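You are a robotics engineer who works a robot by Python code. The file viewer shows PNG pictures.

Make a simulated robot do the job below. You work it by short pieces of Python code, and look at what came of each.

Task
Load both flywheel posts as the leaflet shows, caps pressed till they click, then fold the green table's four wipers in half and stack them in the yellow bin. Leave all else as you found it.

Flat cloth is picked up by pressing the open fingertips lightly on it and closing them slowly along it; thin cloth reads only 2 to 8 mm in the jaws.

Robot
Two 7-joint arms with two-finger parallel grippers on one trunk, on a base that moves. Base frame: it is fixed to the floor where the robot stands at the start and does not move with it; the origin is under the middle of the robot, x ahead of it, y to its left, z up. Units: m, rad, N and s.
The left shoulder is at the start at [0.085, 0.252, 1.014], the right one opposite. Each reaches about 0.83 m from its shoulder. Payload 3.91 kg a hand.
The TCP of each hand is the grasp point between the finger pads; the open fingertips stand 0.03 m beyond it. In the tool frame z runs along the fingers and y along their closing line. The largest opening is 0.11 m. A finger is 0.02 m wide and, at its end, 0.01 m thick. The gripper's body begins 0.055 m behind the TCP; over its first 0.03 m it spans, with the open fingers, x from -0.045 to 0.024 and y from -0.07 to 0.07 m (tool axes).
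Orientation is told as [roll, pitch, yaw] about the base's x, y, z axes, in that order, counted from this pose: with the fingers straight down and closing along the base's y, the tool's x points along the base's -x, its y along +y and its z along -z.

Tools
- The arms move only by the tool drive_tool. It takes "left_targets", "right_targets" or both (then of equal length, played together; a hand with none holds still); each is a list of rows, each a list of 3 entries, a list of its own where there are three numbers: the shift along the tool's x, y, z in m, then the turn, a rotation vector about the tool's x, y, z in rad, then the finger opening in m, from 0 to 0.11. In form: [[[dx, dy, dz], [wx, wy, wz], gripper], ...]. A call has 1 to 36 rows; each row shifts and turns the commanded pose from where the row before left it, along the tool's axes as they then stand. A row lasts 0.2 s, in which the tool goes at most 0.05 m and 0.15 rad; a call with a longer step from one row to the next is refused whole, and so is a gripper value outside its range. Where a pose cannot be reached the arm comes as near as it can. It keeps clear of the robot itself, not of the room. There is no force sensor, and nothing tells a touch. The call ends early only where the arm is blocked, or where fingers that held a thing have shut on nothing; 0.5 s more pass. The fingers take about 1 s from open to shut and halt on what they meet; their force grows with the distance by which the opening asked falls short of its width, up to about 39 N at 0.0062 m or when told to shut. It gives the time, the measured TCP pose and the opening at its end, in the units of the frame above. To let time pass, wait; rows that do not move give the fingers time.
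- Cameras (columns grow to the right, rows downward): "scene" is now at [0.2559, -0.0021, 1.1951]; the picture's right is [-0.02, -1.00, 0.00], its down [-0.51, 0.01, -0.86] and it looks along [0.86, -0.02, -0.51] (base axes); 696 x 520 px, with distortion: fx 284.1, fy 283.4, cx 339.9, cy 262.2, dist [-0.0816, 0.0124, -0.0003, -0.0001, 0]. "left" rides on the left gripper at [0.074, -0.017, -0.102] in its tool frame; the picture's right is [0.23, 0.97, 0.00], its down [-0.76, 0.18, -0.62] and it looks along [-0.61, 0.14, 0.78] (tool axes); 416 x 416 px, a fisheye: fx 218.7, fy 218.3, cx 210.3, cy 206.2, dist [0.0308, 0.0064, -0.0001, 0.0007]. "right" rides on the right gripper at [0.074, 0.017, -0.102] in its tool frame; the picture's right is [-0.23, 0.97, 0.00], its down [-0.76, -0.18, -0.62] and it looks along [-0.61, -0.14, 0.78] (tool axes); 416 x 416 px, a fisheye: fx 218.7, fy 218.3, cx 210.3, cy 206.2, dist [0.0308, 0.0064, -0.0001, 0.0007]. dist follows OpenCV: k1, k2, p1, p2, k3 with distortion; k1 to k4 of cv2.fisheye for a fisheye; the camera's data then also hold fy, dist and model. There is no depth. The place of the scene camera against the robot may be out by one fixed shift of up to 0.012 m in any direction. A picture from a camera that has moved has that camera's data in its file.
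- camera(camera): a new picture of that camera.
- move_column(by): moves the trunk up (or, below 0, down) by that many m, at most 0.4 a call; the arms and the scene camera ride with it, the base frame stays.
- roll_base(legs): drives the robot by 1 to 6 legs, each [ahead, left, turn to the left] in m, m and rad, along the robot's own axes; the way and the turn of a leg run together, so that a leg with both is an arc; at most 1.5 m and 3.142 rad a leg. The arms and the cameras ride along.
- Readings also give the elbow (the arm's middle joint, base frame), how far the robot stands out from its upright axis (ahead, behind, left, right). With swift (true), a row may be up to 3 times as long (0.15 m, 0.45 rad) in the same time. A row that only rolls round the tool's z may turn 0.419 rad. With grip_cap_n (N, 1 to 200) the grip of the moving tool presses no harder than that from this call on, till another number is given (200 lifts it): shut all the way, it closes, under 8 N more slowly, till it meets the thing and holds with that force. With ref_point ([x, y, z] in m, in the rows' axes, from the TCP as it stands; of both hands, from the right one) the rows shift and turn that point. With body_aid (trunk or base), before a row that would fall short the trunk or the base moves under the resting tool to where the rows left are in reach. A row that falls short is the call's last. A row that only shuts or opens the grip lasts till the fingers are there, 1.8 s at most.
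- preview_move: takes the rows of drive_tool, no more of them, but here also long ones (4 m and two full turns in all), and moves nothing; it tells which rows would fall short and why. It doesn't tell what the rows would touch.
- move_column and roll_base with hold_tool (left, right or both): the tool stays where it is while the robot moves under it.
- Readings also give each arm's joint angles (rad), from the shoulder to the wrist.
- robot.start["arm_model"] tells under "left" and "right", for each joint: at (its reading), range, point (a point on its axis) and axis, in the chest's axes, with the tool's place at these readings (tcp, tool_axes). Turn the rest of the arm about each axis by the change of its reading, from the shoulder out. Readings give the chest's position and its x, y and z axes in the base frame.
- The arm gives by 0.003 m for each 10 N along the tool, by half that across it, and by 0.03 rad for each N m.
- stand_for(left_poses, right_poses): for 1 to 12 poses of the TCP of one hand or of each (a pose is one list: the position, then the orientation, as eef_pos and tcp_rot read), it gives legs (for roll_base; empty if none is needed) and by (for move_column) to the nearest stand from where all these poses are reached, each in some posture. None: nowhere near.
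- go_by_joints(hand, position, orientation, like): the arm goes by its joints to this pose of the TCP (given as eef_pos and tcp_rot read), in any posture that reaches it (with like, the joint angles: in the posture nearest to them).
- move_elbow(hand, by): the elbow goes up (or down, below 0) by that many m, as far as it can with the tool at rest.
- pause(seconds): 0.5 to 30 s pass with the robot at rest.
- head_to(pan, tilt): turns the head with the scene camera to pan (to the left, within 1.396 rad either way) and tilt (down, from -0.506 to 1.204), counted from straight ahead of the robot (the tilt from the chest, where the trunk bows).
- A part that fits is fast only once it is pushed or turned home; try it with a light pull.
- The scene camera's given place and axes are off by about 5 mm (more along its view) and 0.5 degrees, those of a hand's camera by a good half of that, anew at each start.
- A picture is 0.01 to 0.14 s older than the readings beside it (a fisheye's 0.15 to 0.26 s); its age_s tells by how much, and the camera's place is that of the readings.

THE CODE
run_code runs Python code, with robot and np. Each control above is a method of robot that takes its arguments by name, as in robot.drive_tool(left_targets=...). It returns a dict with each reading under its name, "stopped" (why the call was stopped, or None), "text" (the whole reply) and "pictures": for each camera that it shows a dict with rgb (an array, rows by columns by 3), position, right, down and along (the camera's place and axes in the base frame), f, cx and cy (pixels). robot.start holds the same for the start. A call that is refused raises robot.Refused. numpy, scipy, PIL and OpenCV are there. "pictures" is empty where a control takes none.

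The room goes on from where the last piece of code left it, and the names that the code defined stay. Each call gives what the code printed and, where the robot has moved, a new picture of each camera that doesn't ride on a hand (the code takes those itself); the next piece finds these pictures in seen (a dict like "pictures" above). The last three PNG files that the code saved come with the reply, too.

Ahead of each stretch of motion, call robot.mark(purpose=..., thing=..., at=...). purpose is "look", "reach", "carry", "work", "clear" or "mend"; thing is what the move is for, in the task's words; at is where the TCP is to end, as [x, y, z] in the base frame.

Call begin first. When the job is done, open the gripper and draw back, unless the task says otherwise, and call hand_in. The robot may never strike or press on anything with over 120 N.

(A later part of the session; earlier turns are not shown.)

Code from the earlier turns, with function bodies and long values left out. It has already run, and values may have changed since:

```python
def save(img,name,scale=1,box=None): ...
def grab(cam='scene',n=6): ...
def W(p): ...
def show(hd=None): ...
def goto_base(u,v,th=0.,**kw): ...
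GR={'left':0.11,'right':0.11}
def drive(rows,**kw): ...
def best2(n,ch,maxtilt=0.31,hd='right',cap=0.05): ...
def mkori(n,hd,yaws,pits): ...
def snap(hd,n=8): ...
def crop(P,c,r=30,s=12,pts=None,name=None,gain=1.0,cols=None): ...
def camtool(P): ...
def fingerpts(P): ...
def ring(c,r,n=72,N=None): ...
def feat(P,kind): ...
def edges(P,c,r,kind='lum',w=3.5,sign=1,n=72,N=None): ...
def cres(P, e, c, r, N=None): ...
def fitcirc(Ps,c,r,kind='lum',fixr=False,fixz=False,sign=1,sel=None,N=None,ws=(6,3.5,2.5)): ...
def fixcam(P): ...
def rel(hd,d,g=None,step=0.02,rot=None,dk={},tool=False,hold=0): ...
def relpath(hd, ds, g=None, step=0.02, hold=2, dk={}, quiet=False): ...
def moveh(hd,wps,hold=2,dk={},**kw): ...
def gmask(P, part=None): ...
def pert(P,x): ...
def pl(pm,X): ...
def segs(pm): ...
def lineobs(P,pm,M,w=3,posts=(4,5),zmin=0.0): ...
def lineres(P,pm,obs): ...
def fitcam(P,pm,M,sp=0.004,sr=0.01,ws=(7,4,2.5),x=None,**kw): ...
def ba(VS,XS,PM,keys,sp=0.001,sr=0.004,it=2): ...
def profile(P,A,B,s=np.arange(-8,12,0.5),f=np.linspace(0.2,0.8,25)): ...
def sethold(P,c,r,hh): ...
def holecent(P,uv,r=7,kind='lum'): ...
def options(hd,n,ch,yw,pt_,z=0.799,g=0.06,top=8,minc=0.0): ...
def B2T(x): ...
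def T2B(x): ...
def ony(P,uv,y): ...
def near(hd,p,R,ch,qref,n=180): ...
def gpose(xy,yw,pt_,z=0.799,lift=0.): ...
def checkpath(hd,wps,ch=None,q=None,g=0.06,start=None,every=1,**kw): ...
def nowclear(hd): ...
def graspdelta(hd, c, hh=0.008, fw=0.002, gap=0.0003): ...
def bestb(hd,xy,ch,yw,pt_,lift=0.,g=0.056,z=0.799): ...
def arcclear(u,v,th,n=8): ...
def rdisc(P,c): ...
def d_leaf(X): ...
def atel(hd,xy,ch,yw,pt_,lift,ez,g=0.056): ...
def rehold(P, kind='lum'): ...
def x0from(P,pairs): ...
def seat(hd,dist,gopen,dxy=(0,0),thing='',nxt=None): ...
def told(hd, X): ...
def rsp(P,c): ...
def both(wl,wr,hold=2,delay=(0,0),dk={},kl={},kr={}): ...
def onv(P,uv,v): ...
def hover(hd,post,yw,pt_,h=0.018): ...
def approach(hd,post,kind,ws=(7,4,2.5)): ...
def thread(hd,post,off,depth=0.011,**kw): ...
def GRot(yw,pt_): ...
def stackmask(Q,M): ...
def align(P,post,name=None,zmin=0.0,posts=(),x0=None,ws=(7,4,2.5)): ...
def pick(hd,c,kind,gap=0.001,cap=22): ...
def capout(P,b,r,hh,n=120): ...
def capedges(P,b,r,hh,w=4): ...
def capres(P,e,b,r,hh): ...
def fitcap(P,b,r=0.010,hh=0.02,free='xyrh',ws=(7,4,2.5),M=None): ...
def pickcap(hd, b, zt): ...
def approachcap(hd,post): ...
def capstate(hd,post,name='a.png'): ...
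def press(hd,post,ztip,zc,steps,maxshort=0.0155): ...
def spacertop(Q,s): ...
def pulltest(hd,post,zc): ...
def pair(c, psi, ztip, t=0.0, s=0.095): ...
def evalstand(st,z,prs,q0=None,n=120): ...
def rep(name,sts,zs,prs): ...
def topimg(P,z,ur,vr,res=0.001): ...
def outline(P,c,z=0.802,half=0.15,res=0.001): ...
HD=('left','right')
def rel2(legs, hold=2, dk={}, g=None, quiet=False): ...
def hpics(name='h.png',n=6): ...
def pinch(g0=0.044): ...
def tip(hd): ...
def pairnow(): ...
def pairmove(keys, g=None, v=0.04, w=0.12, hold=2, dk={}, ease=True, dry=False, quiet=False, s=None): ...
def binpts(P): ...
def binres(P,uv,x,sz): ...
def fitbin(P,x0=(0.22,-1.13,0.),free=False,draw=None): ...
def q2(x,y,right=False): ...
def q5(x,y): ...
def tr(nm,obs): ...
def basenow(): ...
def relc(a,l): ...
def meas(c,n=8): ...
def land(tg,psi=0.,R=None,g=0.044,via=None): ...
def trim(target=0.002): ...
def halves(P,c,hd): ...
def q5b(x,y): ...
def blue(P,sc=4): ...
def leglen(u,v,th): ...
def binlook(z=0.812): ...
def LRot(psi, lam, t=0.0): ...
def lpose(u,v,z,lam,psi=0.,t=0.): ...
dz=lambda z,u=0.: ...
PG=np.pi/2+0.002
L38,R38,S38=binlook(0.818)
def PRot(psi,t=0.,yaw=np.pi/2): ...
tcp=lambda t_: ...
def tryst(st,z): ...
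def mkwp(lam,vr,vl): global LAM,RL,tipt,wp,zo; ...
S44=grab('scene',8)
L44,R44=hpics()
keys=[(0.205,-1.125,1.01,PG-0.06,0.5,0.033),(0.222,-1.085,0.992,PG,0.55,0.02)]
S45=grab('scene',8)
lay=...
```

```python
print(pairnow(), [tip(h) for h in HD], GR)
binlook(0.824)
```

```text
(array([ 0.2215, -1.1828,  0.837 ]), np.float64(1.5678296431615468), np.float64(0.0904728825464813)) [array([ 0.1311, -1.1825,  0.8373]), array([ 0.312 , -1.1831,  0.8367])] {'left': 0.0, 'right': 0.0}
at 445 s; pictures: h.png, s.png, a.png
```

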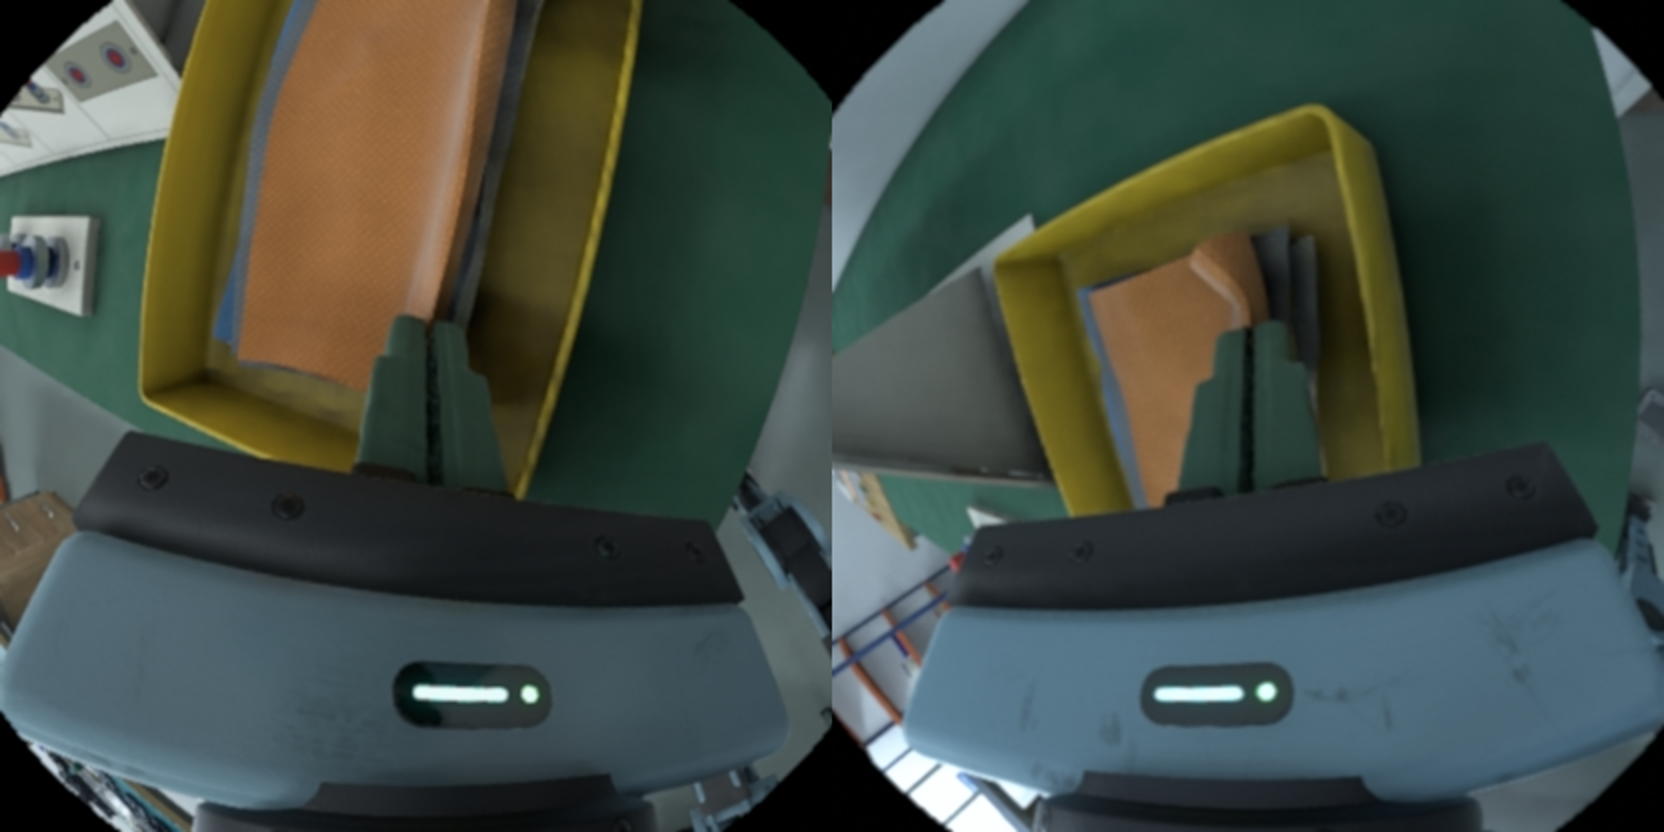

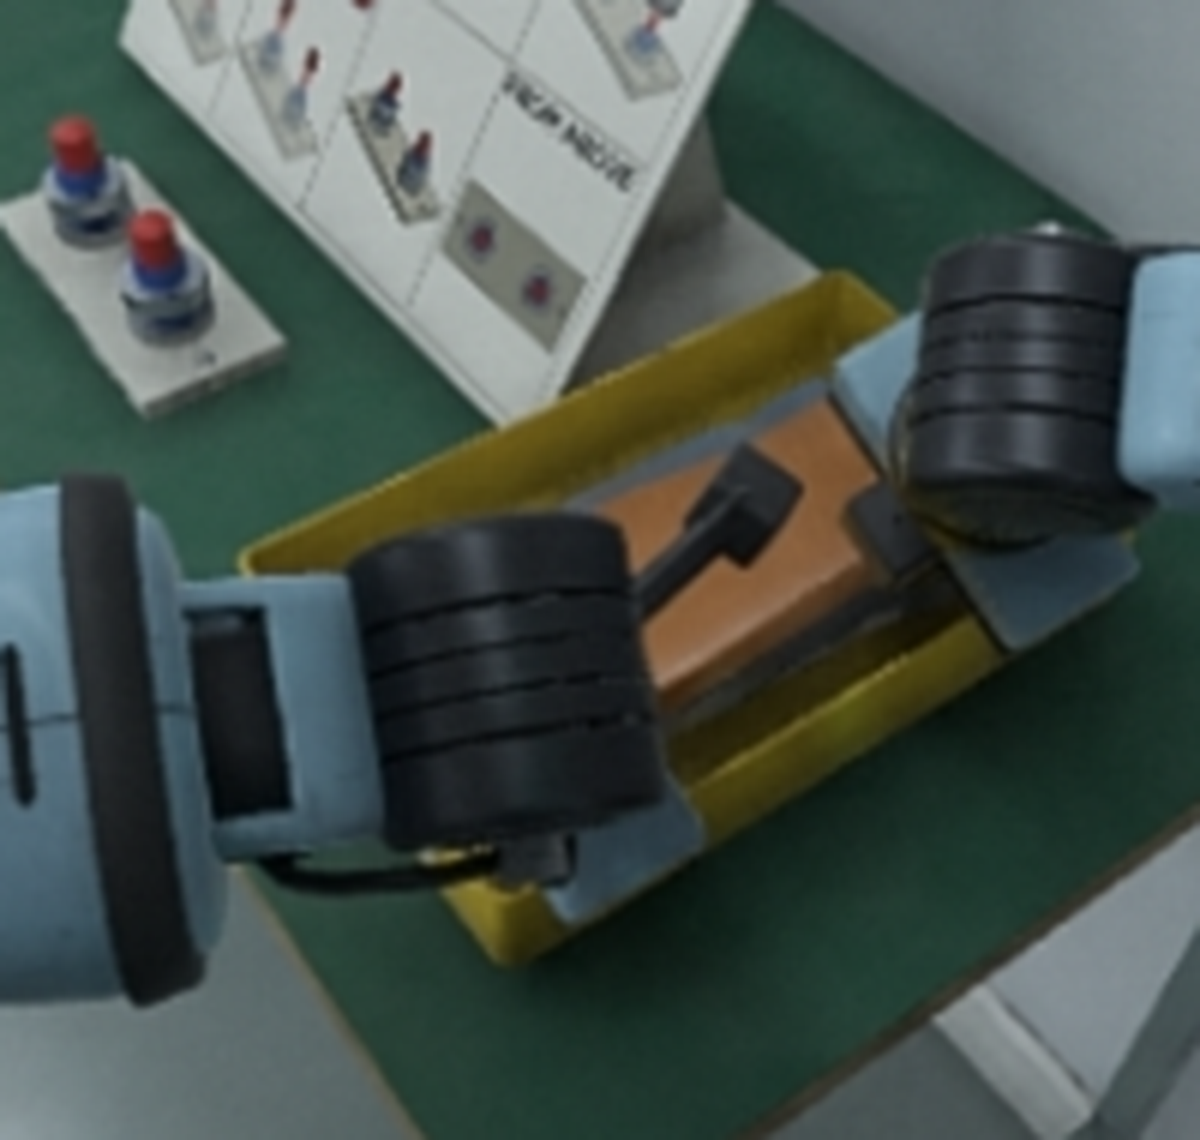

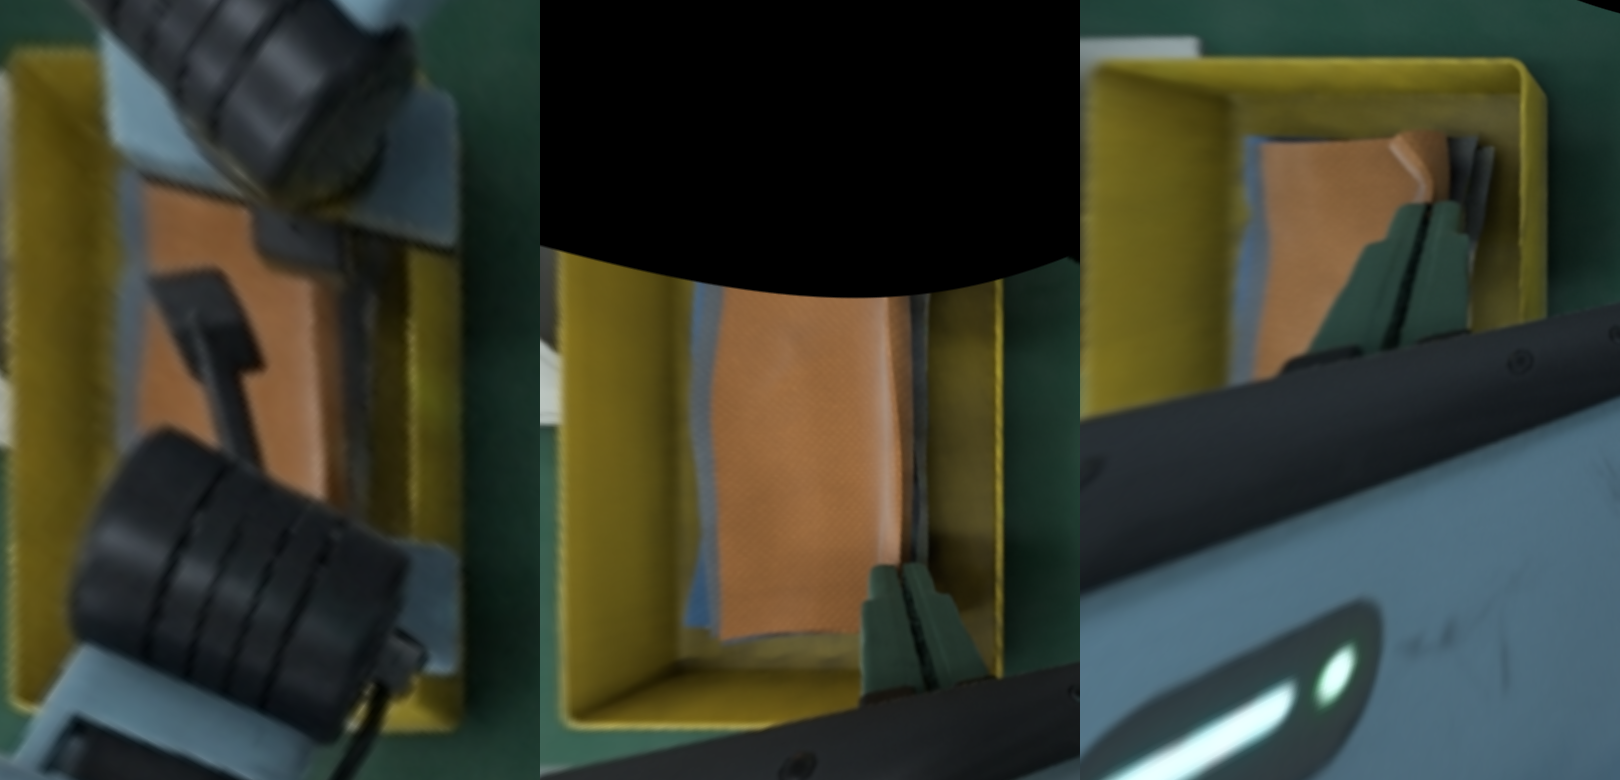

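```python
robot.mark(purpose="carry", thing="orange wiper", at=[float(x) for x in W(0.222,-1.19,0.85)] if True else None)
r=pairmove([(0.222,-1.190,0.829,PG,0.42,0.007)],hold=0)
print(pairnow(), [tip(h) for h in HD])
binlook(0.822)
```

```text
Traceback (most recent call last):
  File "code181", line 1, in <module>
    robot.mark(purpose="carry", thing="orange wiper", at=[float(x) for x in W(0.222,-1.19,0.85)] if True else None)
                                                                            ~^^^^^^^^^^^^^^^^^^
TypeError: W() takes 1 positional argument but 3 were given
at 445 s; pictures: none, as the robot has not moved
```

```python
print(W([0.222,-1.19,0.85]))
robot.mark(purpose="carry", thing="orange wiper", at=[float(x) for x in W([0.312,-1.2,0.855])])
r=pairmove([(0.222,-1.190,0.829,PG,0.42,0.007)],hold=0)
print(pairnow(), [tip(h) for h in HD])
binlook(0.822)
```

```text
[ 0.8901 -0.7184  0.85  ]
left T [ 0.1218 -1.2016  0.8547] rpy [-0.445   0.314   2.9982] open 0.002 elbow [-0.2365 -1.1856  1.049 ] q [1.484, 0.157, -1.574, 1.592, -2.532, 1.349, 0.387]
right T [ 0.3021 -1.2014  0.8544] rpy [-0.44    0.314   3.0002] open 0.002 elbow [ 0.359  -1.5302  1.1409] q [1.78, 0.59, -1.892, 1.593, 0.843, -1.079, -0.695]
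(array([ 0.2221, -1.19  ,  0.8288]), np.float64(1.5709054080583371), np.float64(0.09011779022632396)) [array([ 0.132 , -1.19  ,  0.8289]), array([ 0.3122, -1.19  ,  0.8286])]
at 446 s; pictures: scene, h.png, s.png, a.png
```

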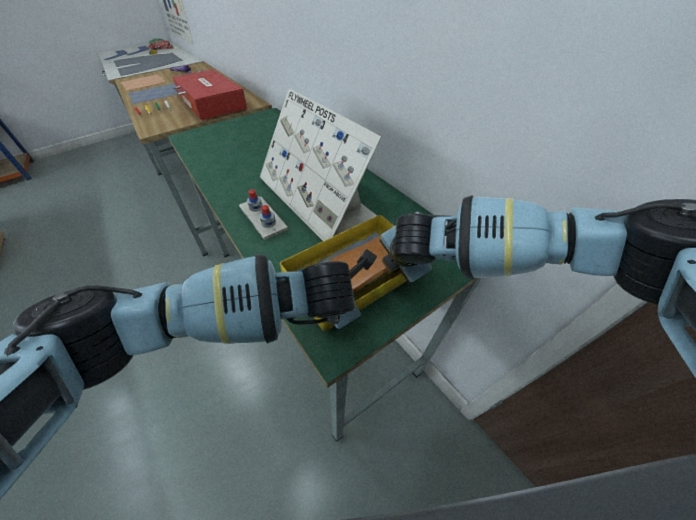

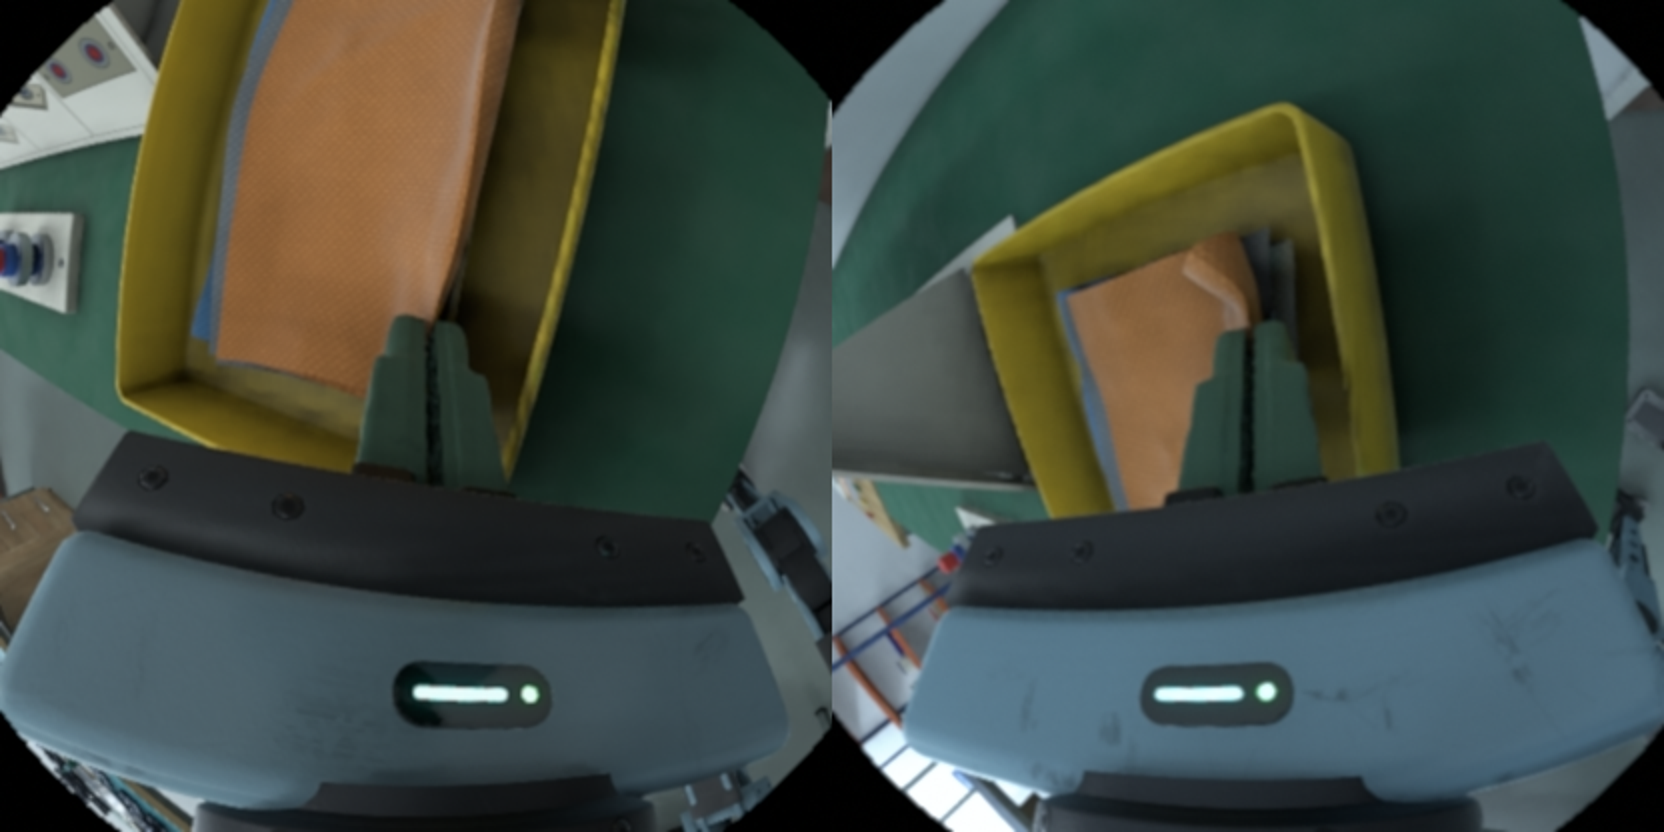

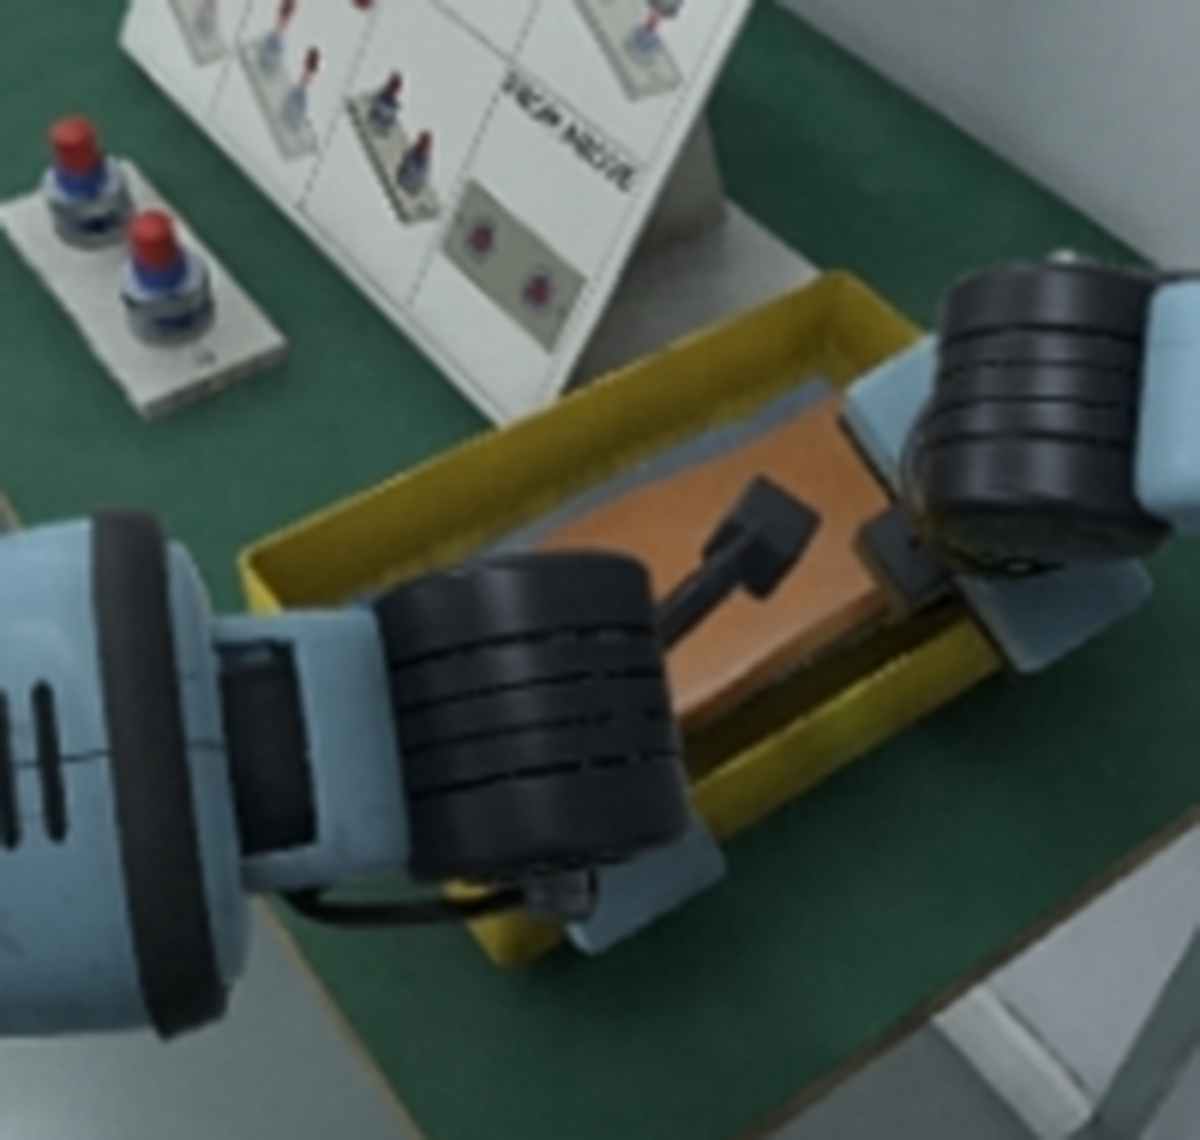

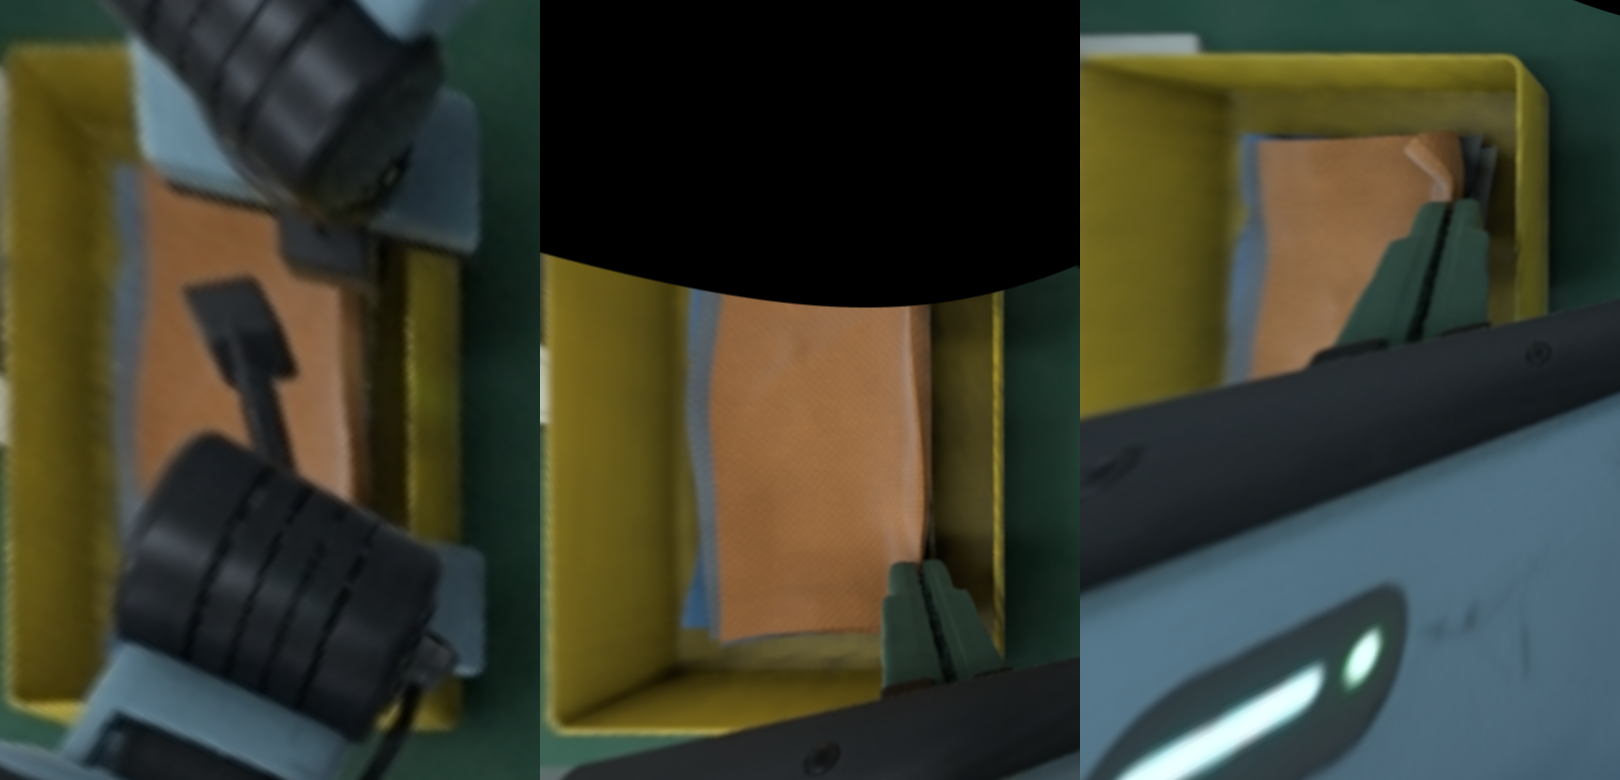

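```python
robot.mark(purpose="clear", thing="orange wiper", at=[float(x) for x in W([0.29,-1.2,0.96])])
r=drive({hd:[[[0,0,0],[0,0,0],0.020]] for hd in HD})
c,psi,s=pairnow()
r=pairmove([(c[0],c[1]-0.003,0.865,psi,0.35,0.014),(c[0]-0.015,c[1]-0.005,0.935,psi-0.05,0.25,0.03)],hold=2,g=0.02)
print(pairnow(), [tip(h) for h in HD])
binlook(0.822)
```

```text
left T [ 0.1066 -1.1972  0.962 ] rpy [-0.267   0.337   3.0122] open 0.0199 elbow [-0.2545 -1.1576  1.0949] q [1.614, 0.244, -1.375, 1.724, -2.196, 1.468, 0.269]
right T [ 0.286  -1.2062  0.9627] rpy [-0.267   0.344   3.0082] open 0.0199 elbow [ 0.3548 -1.5156  1.2061] q [2.005, 0.553, -1.845, 1.646, 1.175, -1.363, -0.815]
(array([ 0.2069, -1.1951,  0.9351]), np.float64(1.520574154861554), np.float64(0.08988458958780626)) [array([ 0.1171, -1.1906,  0.9347]), array([ 0.2967, -1.1996,  0.9355])]
at 449 s; pictures: scene, h.png, s.png, a.png
```

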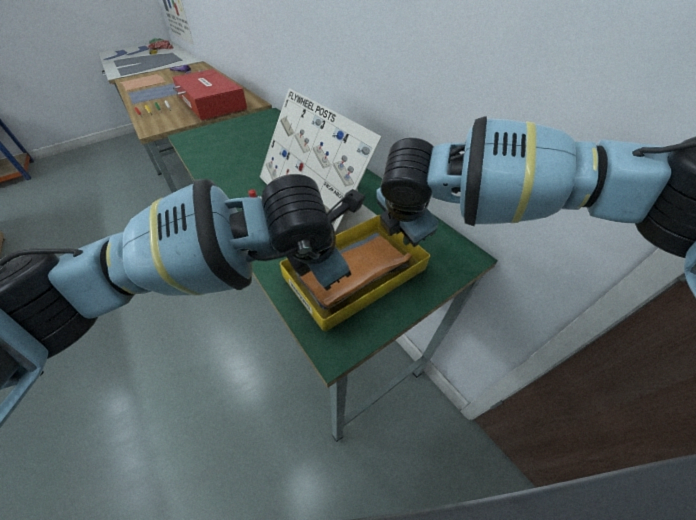

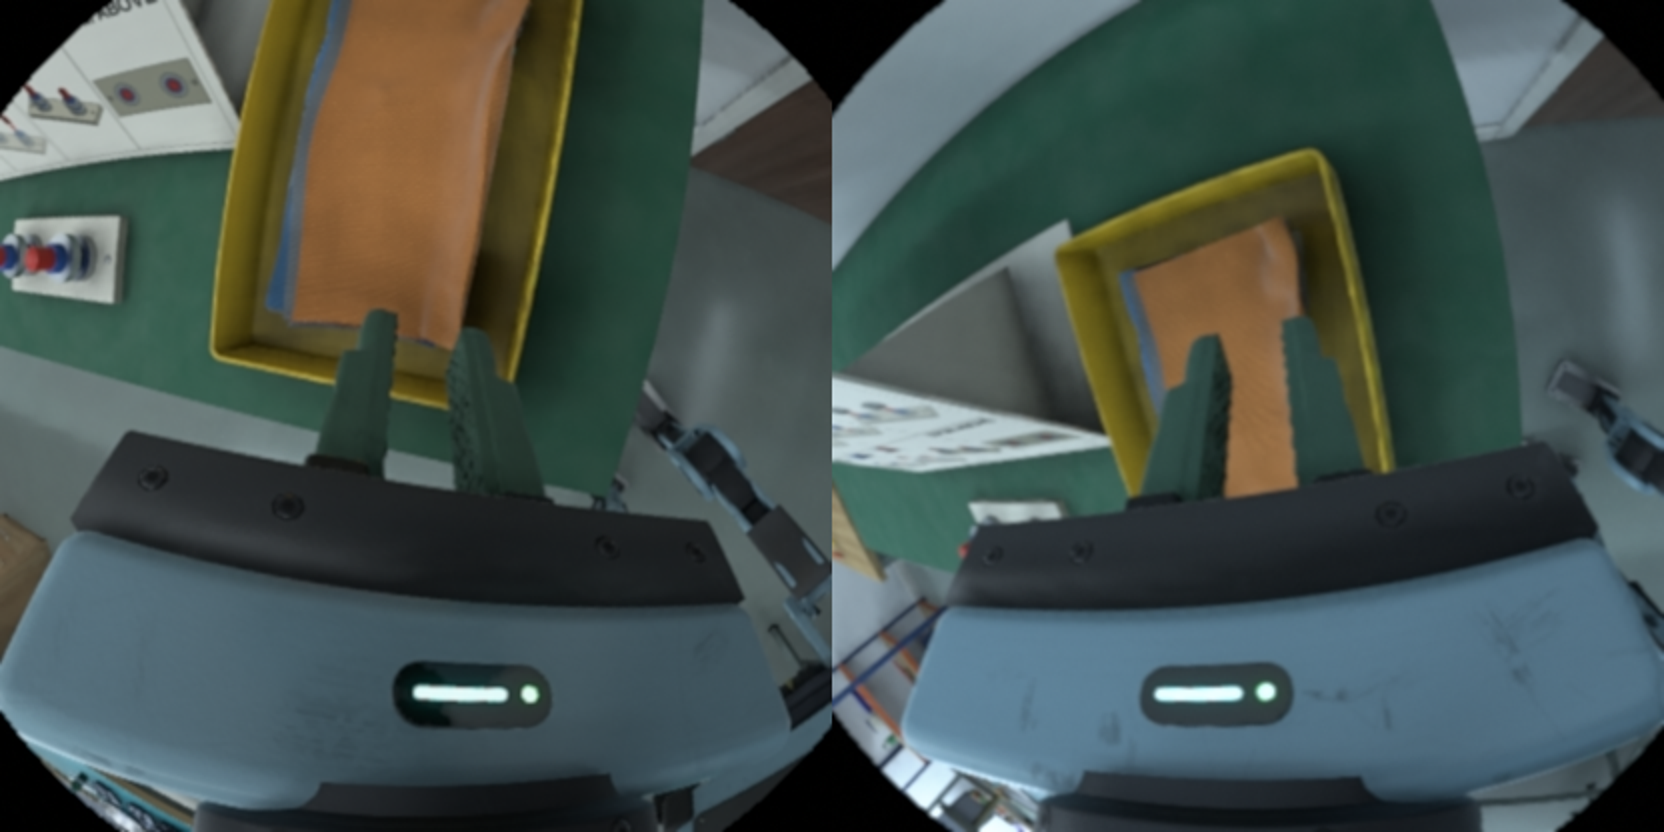

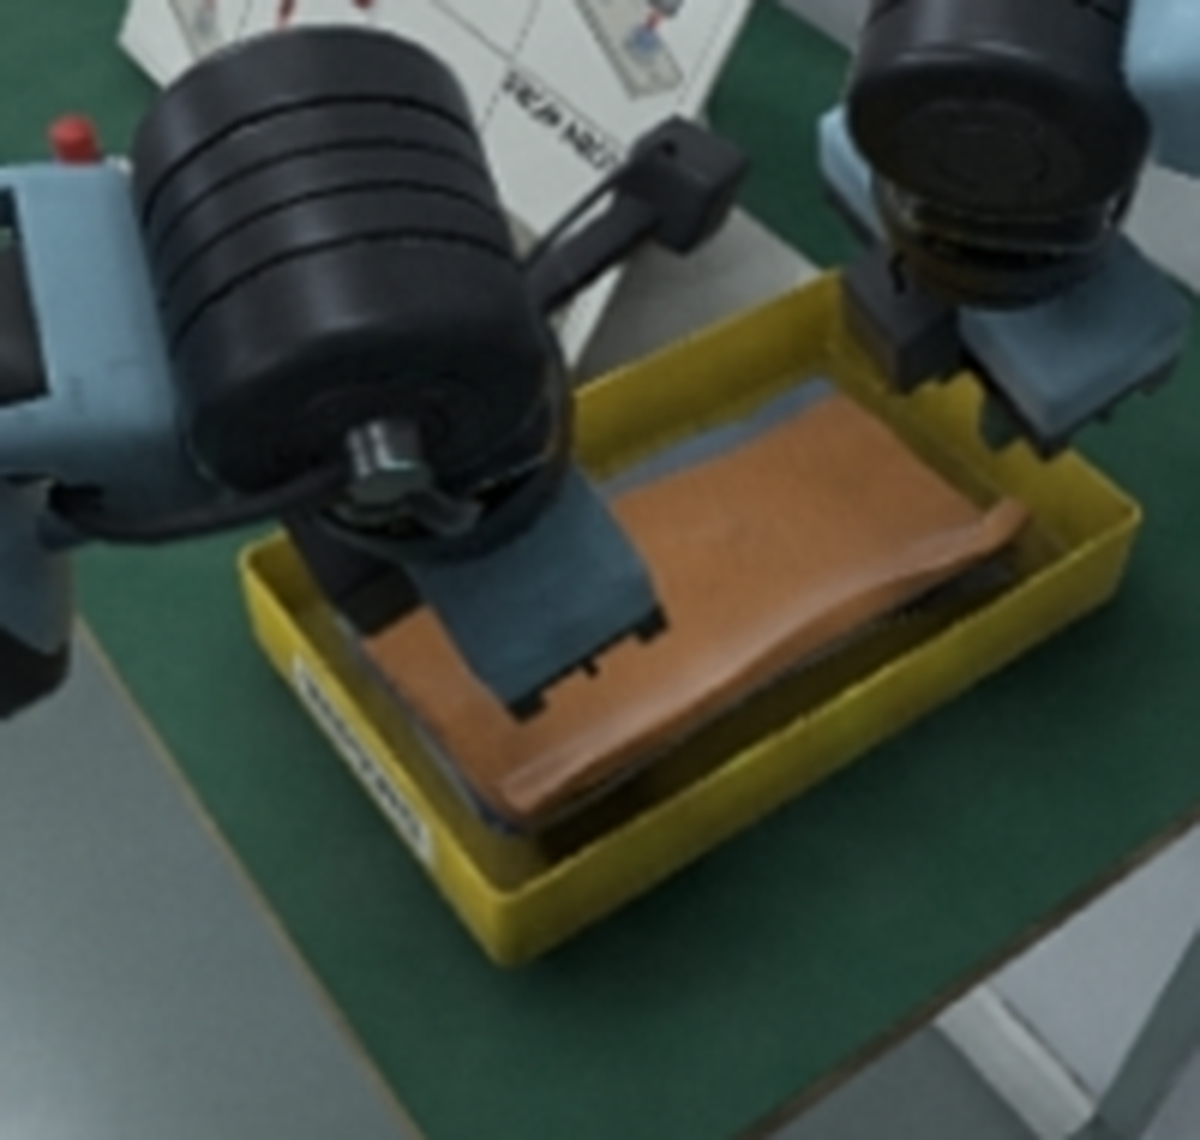

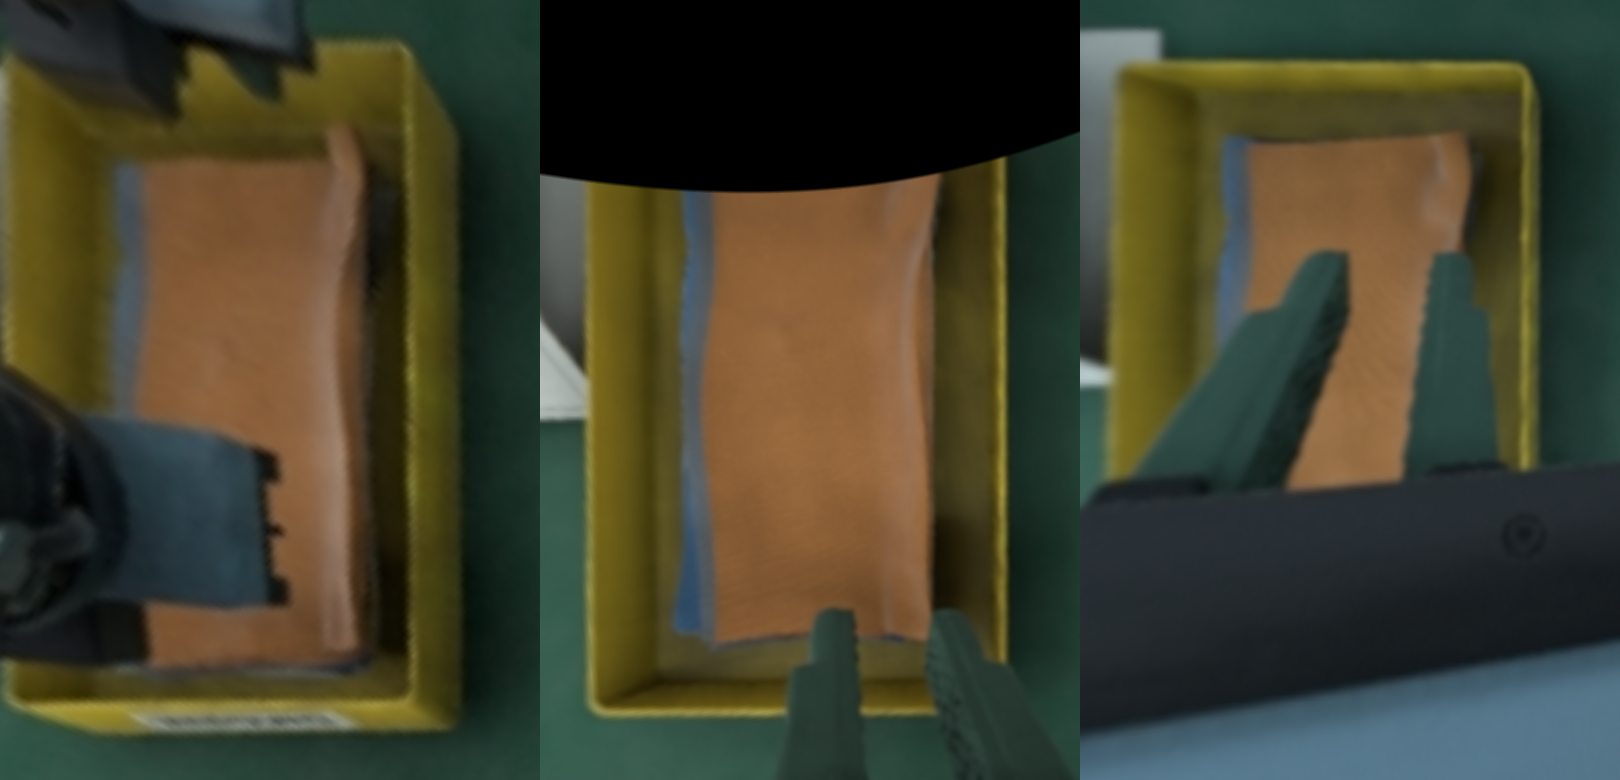

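```python
import inspect
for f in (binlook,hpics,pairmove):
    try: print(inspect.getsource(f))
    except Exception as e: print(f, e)
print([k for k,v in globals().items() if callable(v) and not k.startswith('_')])
from PIL import Image
ps={c:robot.camera(camera=c)['pictures'][c] for c in ('scene','left','right')}
def crop(p,x0,y0,x1,y1,s):
    return Image.fromarray(p['rgb']).crop((x0,y0,x1,y1)).resize(((x1-x0)*s,(y1-y0)*s),Image.BICUBIC)
crop(ps['scene'],300,220,440,330,10).save('s.png')
crop(ps['right'],120,70,280,200,9).save('h.png')
crop(ps['left'],110,0,310,210,6).save('a.png')
```

```text
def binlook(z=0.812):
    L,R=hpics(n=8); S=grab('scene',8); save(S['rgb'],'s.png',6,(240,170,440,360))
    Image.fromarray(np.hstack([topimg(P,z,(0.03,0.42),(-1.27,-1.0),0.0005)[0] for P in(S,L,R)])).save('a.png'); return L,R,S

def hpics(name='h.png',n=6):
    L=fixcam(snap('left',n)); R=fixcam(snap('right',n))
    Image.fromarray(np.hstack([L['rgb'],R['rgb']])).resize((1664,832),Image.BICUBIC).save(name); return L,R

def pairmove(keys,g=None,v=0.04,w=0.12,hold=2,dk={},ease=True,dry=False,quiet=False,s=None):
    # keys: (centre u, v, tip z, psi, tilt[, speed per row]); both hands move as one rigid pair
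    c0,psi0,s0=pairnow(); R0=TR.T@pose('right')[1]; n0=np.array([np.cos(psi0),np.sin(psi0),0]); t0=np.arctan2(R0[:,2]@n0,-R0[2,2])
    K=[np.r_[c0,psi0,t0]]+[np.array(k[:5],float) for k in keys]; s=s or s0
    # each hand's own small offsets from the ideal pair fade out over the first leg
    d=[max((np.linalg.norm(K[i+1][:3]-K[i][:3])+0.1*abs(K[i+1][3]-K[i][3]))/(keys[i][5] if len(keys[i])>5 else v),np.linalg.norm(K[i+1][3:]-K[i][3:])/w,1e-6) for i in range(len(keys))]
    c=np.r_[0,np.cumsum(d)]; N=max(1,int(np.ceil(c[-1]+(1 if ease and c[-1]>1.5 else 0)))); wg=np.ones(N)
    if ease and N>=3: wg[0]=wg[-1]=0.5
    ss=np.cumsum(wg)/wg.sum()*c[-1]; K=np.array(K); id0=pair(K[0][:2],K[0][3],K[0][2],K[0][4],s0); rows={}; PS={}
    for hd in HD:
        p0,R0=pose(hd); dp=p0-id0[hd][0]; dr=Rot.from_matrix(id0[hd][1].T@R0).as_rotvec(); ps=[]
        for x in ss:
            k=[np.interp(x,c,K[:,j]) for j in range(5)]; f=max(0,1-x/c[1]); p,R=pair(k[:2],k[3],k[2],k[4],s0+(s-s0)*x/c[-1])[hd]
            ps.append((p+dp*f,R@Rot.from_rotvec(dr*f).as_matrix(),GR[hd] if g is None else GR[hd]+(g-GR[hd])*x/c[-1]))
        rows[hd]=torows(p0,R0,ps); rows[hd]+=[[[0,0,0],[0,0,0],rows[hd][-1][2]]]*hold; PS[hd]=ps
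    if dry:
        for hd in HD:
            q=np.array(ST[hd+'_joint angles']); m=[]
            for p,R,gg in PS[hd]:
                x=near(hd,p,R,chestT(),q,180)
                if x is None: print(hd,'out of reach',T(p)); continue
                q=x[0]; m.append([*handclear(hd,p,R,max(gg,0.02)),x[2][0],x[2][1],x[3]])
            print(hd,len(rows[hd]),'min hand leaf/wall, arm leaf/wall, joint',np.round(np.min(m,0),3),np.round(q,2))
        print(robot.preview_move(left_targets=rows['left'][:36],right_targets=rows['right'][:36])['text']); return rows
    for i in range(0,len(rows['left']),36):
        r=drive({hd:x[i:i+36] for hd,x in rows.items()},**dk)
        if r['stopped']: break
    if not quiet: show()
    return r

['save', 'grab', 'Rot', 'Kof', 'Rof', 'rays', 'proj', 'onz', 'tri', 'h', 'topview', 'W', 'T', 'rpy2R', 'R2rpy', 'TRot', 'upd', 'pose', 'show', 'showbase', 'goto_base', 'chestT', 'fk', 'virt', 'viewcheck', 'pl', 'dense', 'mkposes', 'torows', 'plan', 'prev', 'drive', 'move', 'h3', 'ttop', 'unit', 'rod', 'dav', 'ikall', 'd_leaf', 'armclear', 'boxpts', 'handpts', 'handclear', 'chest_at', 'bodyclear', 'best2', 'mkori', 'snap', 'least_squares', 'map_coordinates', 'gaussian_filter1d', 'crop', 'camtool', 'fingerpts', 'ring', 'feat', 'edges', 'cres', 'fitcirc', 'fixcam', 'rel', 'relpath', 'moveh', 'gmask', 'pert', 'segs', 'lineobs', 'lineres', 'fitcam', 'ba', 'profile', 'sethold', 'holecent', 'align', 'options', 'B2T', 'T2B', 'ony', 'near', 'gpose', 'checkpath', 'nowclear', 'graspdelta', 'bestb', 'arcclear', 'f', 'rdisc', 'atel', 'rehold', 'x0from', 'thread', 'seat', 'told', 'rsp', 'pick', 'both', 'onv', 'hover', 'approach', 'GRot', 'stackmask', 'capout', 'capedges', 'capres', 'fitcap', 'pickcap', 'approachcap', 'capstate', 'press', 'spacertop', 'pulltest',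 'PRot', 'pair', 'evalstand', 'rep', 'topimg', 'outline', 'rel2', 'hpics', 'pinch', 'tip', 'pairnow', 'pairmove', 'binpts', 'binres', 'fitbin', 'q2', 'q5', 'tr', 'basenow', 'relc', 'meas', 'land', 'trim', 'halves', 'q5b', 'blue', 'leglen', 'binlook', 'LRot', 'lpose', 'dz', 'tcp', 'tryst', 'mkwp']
at 449 s; pictures: s.png, h.png, a.png
```

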